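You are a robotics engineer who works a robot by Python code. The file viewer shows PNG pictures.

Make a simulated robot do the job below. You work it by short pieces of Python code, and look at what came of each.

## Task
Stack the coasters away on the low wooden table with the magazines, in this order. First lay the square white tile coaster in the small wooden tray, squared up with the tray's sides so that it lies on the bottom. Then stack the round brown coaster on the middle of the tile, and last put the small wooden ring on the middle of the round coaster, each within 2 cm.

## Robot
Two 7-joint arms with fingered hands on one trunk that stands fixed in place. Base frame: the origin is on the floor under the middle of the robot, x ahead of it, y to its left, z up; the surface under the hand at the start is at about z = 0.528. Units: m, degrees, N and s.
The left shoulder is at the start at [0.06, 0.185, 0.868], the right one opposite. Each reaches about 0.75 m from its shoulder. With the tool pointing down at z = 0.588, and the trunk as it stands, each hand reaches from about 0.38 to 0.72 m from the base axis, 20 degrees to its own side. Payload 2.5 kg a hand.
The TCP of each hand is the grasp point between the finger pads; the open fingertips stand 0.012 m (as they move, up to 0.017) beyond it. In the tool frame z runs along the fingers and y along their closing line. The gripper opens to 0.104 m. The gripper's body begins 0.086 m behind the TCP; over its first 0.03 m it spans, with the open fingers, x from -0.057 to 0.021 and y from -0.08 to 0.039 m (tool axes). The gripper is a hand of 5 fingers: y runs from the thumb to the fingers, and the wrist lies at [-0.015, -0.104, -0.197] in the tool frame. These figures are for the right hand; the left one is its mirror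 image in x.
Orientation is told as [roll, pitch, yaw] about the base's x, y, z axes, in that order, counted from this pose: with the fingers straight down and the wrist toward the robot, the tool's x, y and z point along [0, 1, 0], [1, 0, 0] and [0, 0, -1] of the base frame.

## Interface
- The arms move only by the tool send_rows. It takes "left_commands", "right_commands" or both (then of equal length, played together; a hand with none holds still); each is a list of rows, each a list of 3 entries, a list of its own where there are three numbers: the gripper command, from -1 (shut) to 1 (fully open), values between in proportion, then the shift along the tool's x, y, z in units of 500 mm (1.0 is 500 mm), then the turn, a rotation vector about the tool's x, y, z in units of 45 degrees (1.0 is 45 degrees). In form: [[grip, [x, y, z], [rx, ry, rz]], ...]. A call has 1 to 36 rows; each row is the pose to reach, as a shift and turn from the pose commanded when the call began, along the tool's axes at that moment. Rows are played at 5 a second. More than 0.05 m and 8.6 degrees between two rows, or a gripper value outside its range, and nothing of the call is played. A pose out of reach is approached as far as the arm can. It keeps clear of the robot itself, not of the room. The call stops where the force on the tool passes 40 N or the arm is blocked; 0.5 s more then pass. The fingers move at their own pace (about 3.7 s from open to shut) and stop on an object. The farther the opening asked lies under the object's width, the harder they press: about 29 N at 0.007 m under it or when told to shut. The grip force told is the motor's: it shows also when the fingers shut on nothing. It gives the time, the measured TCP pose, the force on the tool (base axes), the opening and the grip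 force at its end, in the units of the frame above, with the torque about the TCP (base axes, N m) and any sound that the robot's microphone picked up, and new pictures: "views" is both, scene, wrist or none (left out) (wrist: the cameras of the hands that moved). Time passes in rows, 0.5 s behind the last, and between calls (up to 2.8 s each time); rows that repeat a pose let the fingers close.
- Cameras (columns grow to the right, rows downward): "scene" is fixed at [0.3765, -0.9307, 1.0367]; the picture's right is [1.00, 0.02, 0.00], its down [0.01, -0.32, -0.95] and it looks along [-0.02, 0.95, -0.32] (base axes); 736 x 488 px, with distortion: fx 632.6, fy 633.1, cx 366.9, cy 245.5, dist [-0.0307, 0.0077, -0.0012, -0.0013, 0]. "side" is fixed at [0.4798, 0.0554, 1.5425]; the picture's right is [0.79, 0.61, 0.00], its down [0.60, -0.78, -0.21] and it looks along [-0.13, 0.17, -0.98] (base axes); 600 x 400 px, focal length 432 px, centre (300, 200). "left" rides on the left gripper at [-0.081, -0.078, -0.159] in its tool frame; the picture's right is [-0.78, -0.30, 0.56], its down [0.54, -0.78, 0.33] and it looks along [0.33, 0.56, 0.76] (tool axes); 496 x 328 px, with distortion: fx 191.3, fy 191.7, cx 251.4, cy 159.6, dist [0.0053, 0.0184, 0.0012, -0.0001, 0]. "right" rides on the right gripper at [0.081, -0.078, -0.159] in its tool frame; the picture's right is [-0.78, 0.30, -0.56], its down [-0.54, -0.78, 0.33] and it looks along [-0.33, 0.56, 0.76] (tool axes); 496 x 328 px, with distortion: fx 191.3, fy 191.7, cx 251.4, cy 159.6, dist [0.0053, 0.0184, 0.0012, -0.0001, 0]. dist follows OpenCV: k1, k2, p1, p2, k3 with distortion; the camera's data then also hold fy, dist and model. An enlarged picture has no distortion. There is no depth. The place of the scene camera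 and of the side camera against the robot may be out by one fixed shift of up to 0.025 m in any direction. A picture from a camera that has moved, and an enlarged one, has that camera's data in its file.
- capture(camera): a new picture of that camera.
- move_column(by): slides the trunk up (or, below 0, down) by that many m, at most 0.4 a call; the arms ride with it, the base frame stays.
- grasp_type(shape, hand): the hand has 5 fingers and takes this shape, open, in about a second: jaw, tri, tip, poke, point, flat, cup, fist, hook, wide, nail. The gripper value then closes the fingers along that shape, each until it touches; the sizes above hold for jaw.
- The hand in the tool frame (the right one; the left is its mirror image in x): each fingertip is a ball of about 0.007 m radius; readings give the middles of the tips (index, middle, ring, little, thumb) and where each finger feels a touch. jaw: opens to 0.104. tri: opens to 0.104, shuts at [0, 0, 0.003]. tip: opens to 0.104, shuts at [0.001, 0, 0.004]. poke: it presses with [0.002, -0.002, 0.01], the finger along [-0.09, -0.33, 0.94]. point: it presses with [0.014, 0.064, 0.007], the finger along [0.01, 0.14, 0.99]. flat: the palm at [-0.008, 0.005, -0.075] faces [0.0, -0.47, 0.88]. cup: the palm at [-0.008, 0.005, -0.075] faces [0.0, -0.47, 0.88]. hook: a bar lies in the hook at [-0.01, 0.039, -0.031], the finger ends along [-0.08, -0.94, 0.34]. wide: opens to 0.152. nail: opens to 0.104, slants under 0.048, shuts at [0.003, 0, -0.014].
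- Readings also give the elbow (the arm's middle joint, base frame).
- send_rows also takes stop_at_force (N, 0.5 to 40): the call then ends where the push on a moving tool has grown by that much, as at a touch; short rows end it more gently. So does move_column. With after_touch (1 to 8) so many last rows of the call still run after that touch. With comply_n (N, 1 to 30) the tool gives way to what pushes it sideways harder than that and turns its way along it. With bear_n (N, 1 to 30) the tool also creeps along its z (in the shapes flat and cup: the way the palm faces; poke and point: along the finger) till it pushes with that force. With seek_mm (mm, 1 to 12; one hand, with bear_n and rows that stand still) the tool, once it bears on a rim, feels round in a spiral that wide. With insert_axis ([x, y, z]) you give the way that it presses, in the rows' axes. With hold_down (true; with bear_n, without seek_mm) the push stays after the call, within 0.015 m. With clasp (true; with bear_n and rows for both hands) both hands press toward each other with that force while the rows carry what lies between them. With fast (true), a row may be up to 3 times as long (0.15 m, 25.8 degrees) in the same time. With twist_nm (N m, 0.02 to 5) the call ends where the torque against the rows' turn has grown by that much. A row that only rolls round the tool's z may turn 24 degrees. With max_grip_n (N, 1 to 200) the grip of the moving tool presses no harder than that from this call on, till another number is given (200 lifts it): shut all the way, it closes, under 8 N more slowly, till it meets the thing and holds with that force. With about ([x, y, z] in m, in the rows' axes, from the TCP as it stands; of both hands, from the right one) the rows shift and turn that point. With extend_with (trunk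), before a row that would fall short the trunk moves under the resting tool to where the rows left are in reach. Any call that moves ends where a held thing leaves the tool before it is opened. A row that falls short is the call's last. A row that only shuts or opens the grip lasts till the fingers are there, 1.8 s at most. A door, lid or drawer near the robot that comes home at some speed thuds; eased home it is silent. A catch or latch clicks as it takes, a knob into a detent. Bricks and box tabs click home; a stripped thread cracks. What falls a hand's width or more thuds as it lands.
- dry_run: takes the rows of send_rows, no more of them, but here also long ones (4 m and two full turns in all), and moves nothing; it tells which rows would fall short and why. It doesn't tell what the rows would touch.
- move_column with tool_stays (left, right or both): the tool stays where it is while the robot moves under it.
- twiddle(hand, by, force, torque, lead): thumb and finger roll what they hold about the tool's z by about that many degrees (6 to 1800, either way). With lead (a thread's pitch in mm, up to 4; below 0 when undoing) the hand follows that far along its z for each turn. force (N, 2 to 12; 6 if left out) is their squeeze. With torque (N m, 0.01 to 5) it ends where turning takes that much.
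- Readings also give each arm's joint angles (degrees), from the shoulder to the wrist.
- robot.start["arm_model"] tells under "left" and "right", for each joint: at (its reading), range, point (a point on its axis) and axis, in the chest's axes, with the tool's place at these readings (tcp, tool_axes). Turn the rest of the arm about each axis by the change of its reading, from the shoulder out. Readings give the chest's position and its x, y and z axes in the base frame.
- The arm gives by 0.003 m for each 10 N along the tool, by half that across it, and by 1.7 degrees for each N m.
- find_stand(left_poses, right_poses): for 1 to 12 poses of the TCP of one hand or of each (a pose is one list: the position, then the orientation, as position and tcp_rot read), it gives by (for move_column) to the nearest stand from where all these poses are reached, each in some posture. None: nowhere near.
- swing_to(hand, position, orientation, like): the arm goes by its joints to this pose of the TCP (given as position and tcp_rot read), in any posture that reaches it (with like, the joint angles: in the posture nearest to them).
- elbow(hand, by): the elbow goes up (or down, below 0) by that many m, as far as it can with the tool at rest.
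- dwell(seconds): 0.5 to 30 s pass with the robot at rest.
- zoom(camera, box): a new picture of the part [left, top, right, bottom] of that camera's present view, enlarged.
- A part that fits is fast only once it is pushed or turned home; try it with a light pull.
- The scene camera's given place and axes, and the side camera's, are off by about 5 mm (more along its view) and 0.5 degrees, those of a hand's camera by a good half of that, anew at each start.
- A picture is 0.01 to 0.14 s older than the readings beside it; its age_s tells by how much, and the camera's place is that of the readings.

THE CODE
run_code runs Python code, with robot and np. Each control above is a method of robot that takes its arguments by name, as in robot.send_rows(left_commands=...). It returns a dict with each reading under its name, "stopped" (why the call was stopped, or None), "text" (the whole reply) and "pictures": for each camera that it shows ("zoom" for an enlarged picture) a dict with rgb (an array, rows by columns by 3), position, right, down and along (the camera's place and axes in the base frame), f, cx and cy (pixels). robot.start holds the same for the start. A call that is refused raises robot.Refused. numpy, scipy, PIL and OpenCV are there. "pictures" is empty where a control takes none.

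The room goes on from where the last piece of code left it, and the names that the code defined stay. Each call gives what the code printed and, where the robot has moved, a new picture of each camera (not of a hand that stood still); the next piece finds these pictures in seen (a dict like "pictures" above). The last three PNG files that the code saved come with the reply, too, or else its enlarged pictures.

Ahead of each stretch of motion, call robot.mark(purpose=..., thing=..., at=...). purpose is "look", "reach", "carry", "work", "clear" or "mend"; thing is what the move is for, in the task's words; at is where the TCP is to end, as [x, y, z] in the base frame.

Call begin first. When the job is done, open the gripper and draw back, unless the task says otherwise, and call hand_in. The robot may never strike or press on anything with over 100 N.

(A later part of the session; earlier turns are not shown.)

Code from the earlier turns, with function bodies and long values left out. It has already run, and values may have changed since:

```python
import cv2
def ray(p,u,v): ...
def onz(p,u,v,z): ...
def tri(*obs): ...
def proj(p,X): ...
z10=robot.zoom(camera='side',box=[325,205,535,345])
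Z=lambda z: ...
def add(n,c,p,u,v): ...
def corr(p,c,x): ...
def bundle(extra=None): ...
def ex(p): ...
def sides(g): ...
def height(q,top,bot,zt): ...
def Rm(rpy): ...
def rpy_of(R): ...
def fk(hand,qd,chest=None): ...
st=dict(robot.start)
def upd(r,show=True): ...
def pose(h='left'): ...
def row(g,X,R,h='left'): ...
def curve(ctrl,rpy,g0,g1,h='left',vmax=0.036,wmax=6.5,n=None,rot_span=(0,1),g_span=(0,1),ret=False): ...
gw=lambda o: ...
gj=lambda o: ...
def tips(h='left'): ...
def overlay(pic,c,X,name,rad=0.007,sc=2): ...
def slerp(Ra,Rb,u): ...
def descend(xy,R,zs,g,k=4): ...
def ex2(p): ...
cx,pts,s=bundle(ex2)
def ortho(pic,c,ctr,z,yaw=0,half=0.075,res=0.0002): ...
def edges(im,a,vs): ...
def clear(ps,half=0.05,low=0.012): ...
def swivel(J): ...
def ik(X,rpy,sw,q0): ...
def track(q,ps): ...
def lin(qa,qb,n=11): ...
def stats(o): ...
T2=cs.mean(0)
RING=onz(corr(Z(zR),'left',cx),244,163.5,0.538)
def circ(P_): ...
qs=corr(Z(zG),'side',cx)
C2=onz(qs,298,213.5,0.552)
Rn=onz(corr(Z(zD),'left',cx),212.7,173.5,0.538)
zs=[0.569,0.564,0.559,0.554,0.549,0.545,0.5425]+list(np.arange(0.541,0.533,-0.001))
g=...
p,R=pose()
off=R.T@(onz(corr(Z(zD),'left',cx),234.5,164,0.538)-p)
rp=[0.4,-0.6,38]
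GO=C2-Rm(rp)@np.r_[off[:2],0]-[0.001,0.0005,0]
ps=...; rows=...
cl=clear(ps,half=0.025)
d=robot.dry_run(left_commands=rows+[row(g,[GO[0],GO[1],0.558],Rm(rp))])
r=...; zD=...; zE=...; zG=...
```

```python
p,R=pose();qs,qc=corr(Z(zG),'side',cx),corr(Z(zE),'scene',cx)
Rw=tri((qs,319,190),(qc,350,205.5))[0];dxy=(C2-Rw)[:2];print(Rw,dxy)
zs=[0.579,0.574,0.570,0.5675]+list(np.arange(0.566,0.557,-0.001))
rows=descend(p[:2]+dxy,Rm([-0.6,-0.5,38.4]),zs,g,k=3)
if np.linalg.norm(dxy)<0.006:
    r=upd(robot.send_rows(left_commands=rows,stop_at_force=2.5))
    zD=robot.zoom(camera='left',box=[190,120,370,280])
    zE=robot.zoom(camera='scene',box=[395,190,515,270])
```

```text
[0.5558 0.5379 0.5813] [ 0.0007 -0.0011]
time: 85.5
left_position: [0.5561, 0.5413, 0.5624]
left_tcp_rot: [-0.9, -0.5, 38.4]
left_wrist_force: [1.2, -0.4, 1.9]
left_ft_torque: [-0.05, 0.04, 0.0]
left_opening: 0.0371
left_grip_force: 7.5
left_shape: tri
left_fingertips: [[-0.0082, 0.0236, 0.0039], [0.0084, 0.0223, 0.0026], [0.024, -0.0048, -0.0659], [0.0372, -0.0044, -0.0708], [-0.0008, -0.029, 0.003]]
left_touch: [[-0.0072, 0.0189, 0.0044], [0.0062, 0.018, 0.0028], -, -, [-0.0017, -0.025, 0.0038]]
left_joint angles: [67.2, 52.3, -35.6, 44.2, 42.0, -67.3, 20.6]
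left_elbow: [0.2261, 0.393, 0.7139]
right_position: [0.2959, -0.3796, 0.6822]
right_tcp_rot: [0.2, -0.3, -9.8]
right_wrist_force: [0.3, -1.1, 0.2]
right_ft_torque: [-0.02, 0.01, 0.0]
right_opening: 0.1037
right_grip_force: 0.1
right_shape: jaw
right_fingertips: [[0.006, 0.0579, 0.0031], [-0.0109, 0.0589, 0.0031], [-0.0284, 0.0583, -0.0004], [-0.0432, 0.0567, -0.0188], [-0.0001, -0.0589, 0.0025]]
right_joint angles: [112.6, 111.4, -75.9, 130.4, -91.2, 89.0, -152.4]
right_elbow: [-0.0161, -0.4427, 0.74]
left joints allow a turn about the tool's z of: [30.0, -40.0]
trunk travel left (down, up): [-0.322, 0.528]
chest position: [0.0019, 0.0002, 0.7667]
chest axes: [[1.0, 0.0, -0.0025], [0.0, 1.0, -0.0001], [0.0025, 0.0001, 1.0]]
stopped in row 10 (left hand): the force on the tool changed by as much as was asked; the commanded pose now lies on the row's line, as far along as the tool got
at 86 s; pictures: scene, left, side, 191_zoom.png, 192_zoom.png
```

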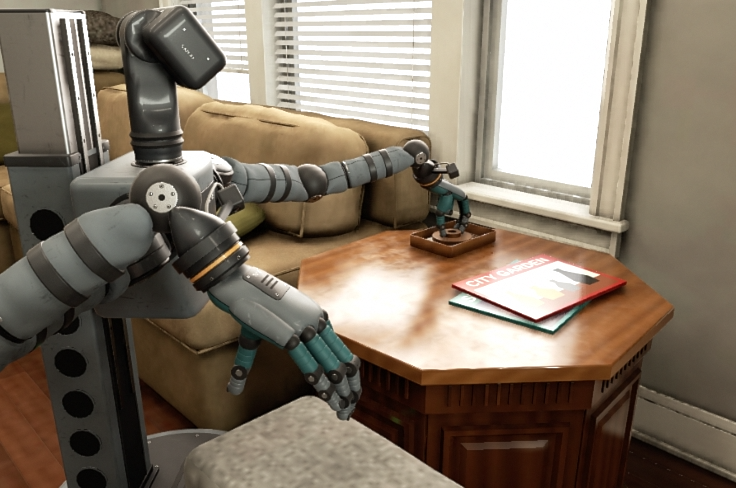

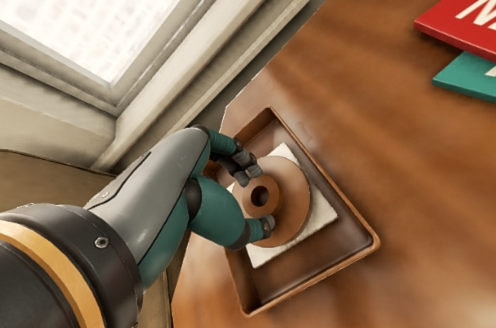

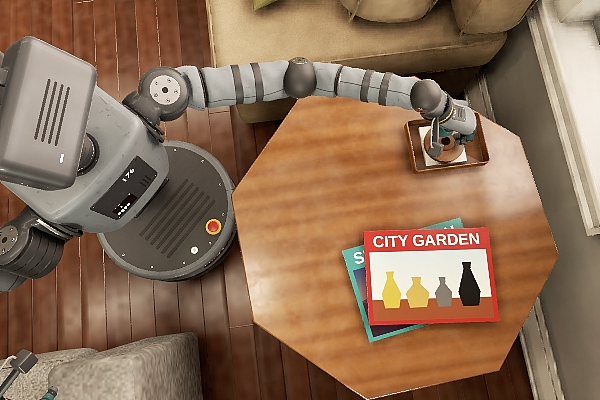

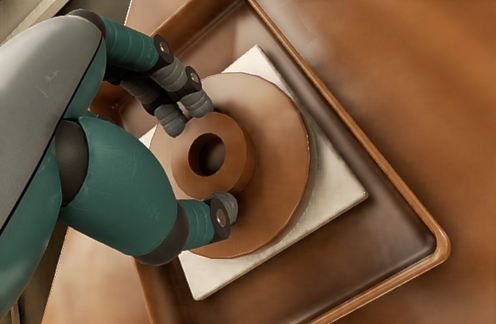

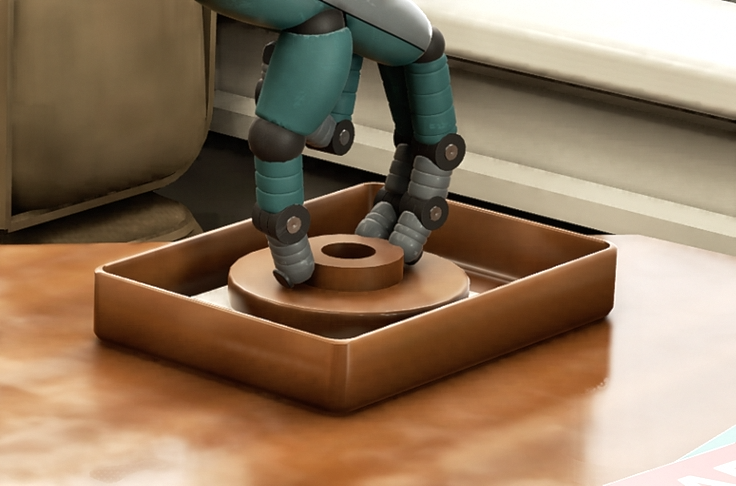

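```python
p,R=pose();END=[0.45,0.40,0.68]
rows=[row(gj(0.056),p+[0,0,dz],R) for dz in (0.0005,0.001,0.0015,0.002)]
rows+=curve([[p[0],p[1],0.63],[p[0]-0.02,p[1]-0.025,0.67],END],[0,0,25],gj(0.056),1,vmax=0.03,rot_span=(0.3,1),g_span=(0.3,1))
d=robot.dry_run(left_commands=rows);print(len(rows),d['text'])
if 'every row is in reach' in d['text']:
    robot.mark(purpose='clear',thing='small wooden ring',at=END)
    r=upd(robot.send_rows(left_commands=rows))
    zE=robot.zoom(camera='scene',box=[395,190,515,270])
    zG=robot.zoom(camera='side',box=[385,100,505,180])
```

```text
17 every row is in reach
left fingertips at the last pose, as now bent (base frame): [[0.474, 0.402, 0.678], [0.465, 0.417, 0.679], [0.434, 0.42, 0.748], [0.429, 0.431, 0.753], [0.423, 0.387, 0.679]]
time: 90.2
left_position: [0.4497, 0.3995, 0.6822]
left_tcp_rot: [0.2, 0.1, 25.1]
left_wrist_force: [-0.8, -0.1, 0.2]
left_ft_torque: [0.02, 0.01, 0.0]
left_opening: 0.0969
left_grip_force: 0.3
left_shape: tri
left_fingertips: [[-0.0091, 0.0579, 0.0027], [0.0093, 0.059, 0.0042], [0.0244, -0.0074, -0.0542], [0.0371, -0.0081, -0.0605], [-0.0003, -0.0589, 0.0017]]
left_joint angles: [60.4, 72.1, -27.9, 102.5, 60.1, -97.9, 39.4]
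left_elbow: [0.1495, 0.4387, 0.7338]
right_position: [0.296, -0.3797, 0.6823]
right_tcp_rot: [0.2, -0.3, -9.8]
right_wrist_force: [0.4, 0.5, 0.4]
right_ft_torque: [0.02, 0.03, -0.02]
right_opening: 0.1037
right_grip_force: 0.0
right_shape: jaw
right_fingertips: [[0.006, 0.0579, 0.0031], [-0.0109, 0.0589, 0.0031], [-0.0284, 0.0583, -0.0004], [-0.0432, 0.0567, -0.0188], [-0.0001, -0.0589, 0.0025]]
right_joint angles: [112.6, 111.2, -75.9, 130.3, -91.1, 89.1, -152.3]
right_elbow: [-0.0146, -0.4476, 0.7388]
left joints allow a turn about the tool's z of: [100.0, -120.0]
trunk travel left (down, up): [-0.322, 0.528]
chest position: [0.0015, 0.0001, 0.7663]
chest axes: [[1.0, 0.0, -0.002], [0.0, 1.0, 0.0], [0.002, 0.0, 1.0]]
at 90 s; pictures: scene, left, side, 196_zoom.png, 197_zoom.png
```

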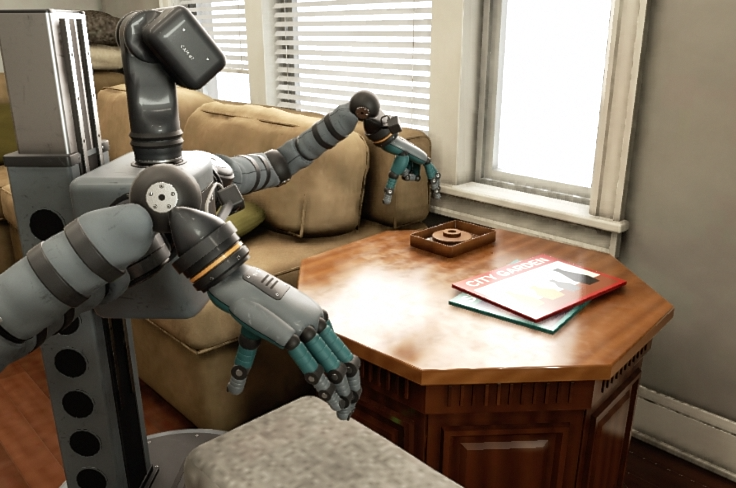

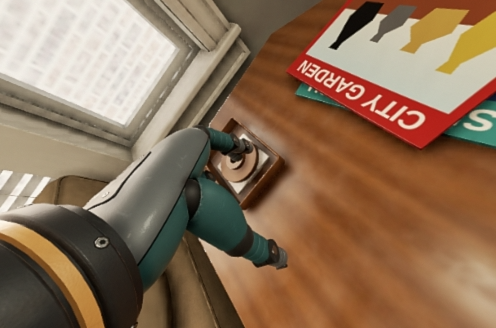

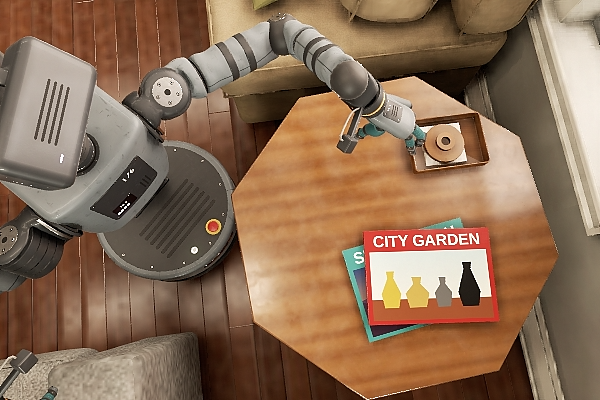

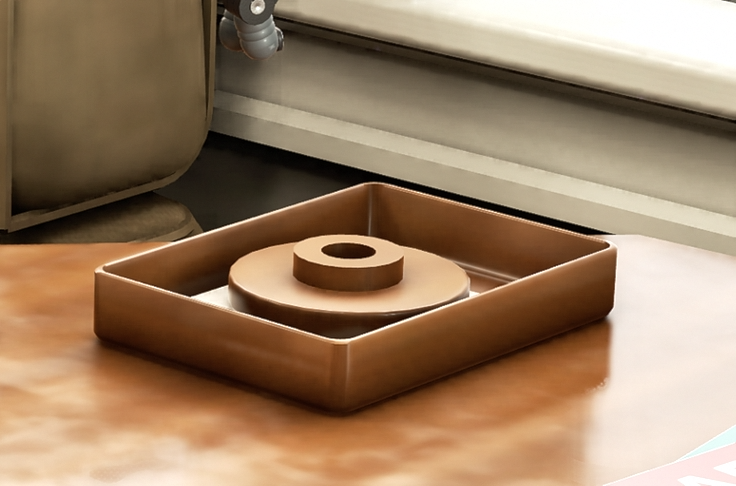

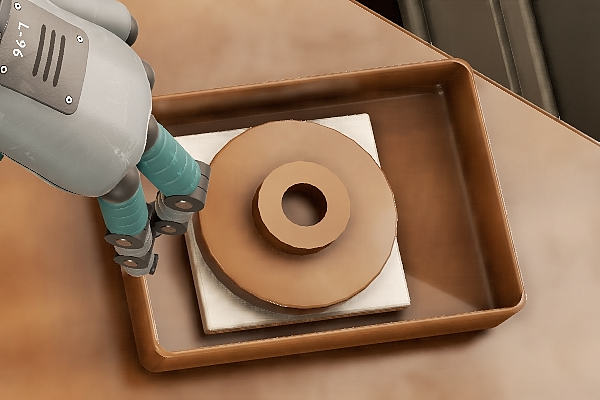

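```python
qs,qc=corr(Z(zG),'side',cx),corr(Z(zE),'scene',cx)
ring=tri((qs,304,204.5),(qc,348,250.5))[0];rnd=tri((qs,298,213.5),(qc,349,275))[0]
a,b,c=[onz(qs,*uv,0.540) for uv in [(369,113),(411,304),(208,331)]];tile=(a+c)/2
print(tile,rnd,ring,'round-tile',np.linalg.norm((rnd-tile)[:2]),'ring-round',np.linalg.norm((ring-rnd)[:2]),'tile yaw vs tray',np.degrees(np.arctan2(*(b-c)[1::-1]))-44.65)
print('tray corner',onz(qs,526,305,0.5585),pts['y2'])
A=cv2.cvtColor(np.ascontiguousarray(Z(z10)['rgb']),cv2.COLOR_RGB2GRAY).astype(np.float32)
B=cv2.cvtColor(np.ascontiguousarray(Z(robot.zoom(camera='side',box=[325,205,535,345]))['rgb']),cv2.COLOR_RGB2GRAY).astype(np.float32)
print('magazine shift px',cv2.phaseCorrelate(A,B))
```

```text
[0.5561 0.5371 0.54  ] [0.5564 0.5365 0.5526] [0.5556 0.537  0.5627] round-tile 0.0006835343493296147 ring-round 0.0009397695855621777 tile yaw vs tray 0.15831118180056336
tray corner [0.6672 0.5603 0.5585] [0.6672 0.5592 0.5585]
magazine shift px ((-0.0015090703313376252, -0.0017756128331143373), 0.9746853726228079)
at 92 s; pictures: 199_zoom.png
```

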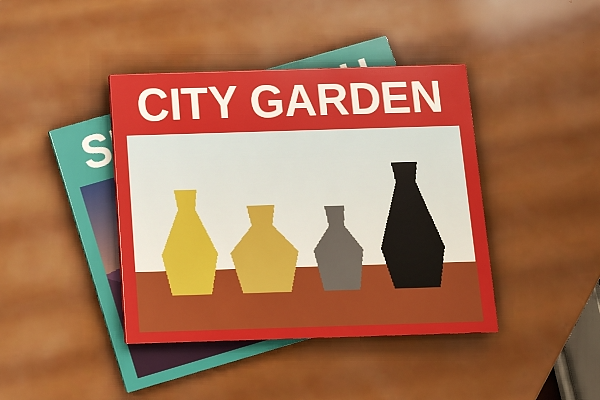

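Request:
hand_in()

```text
Handed in.
```

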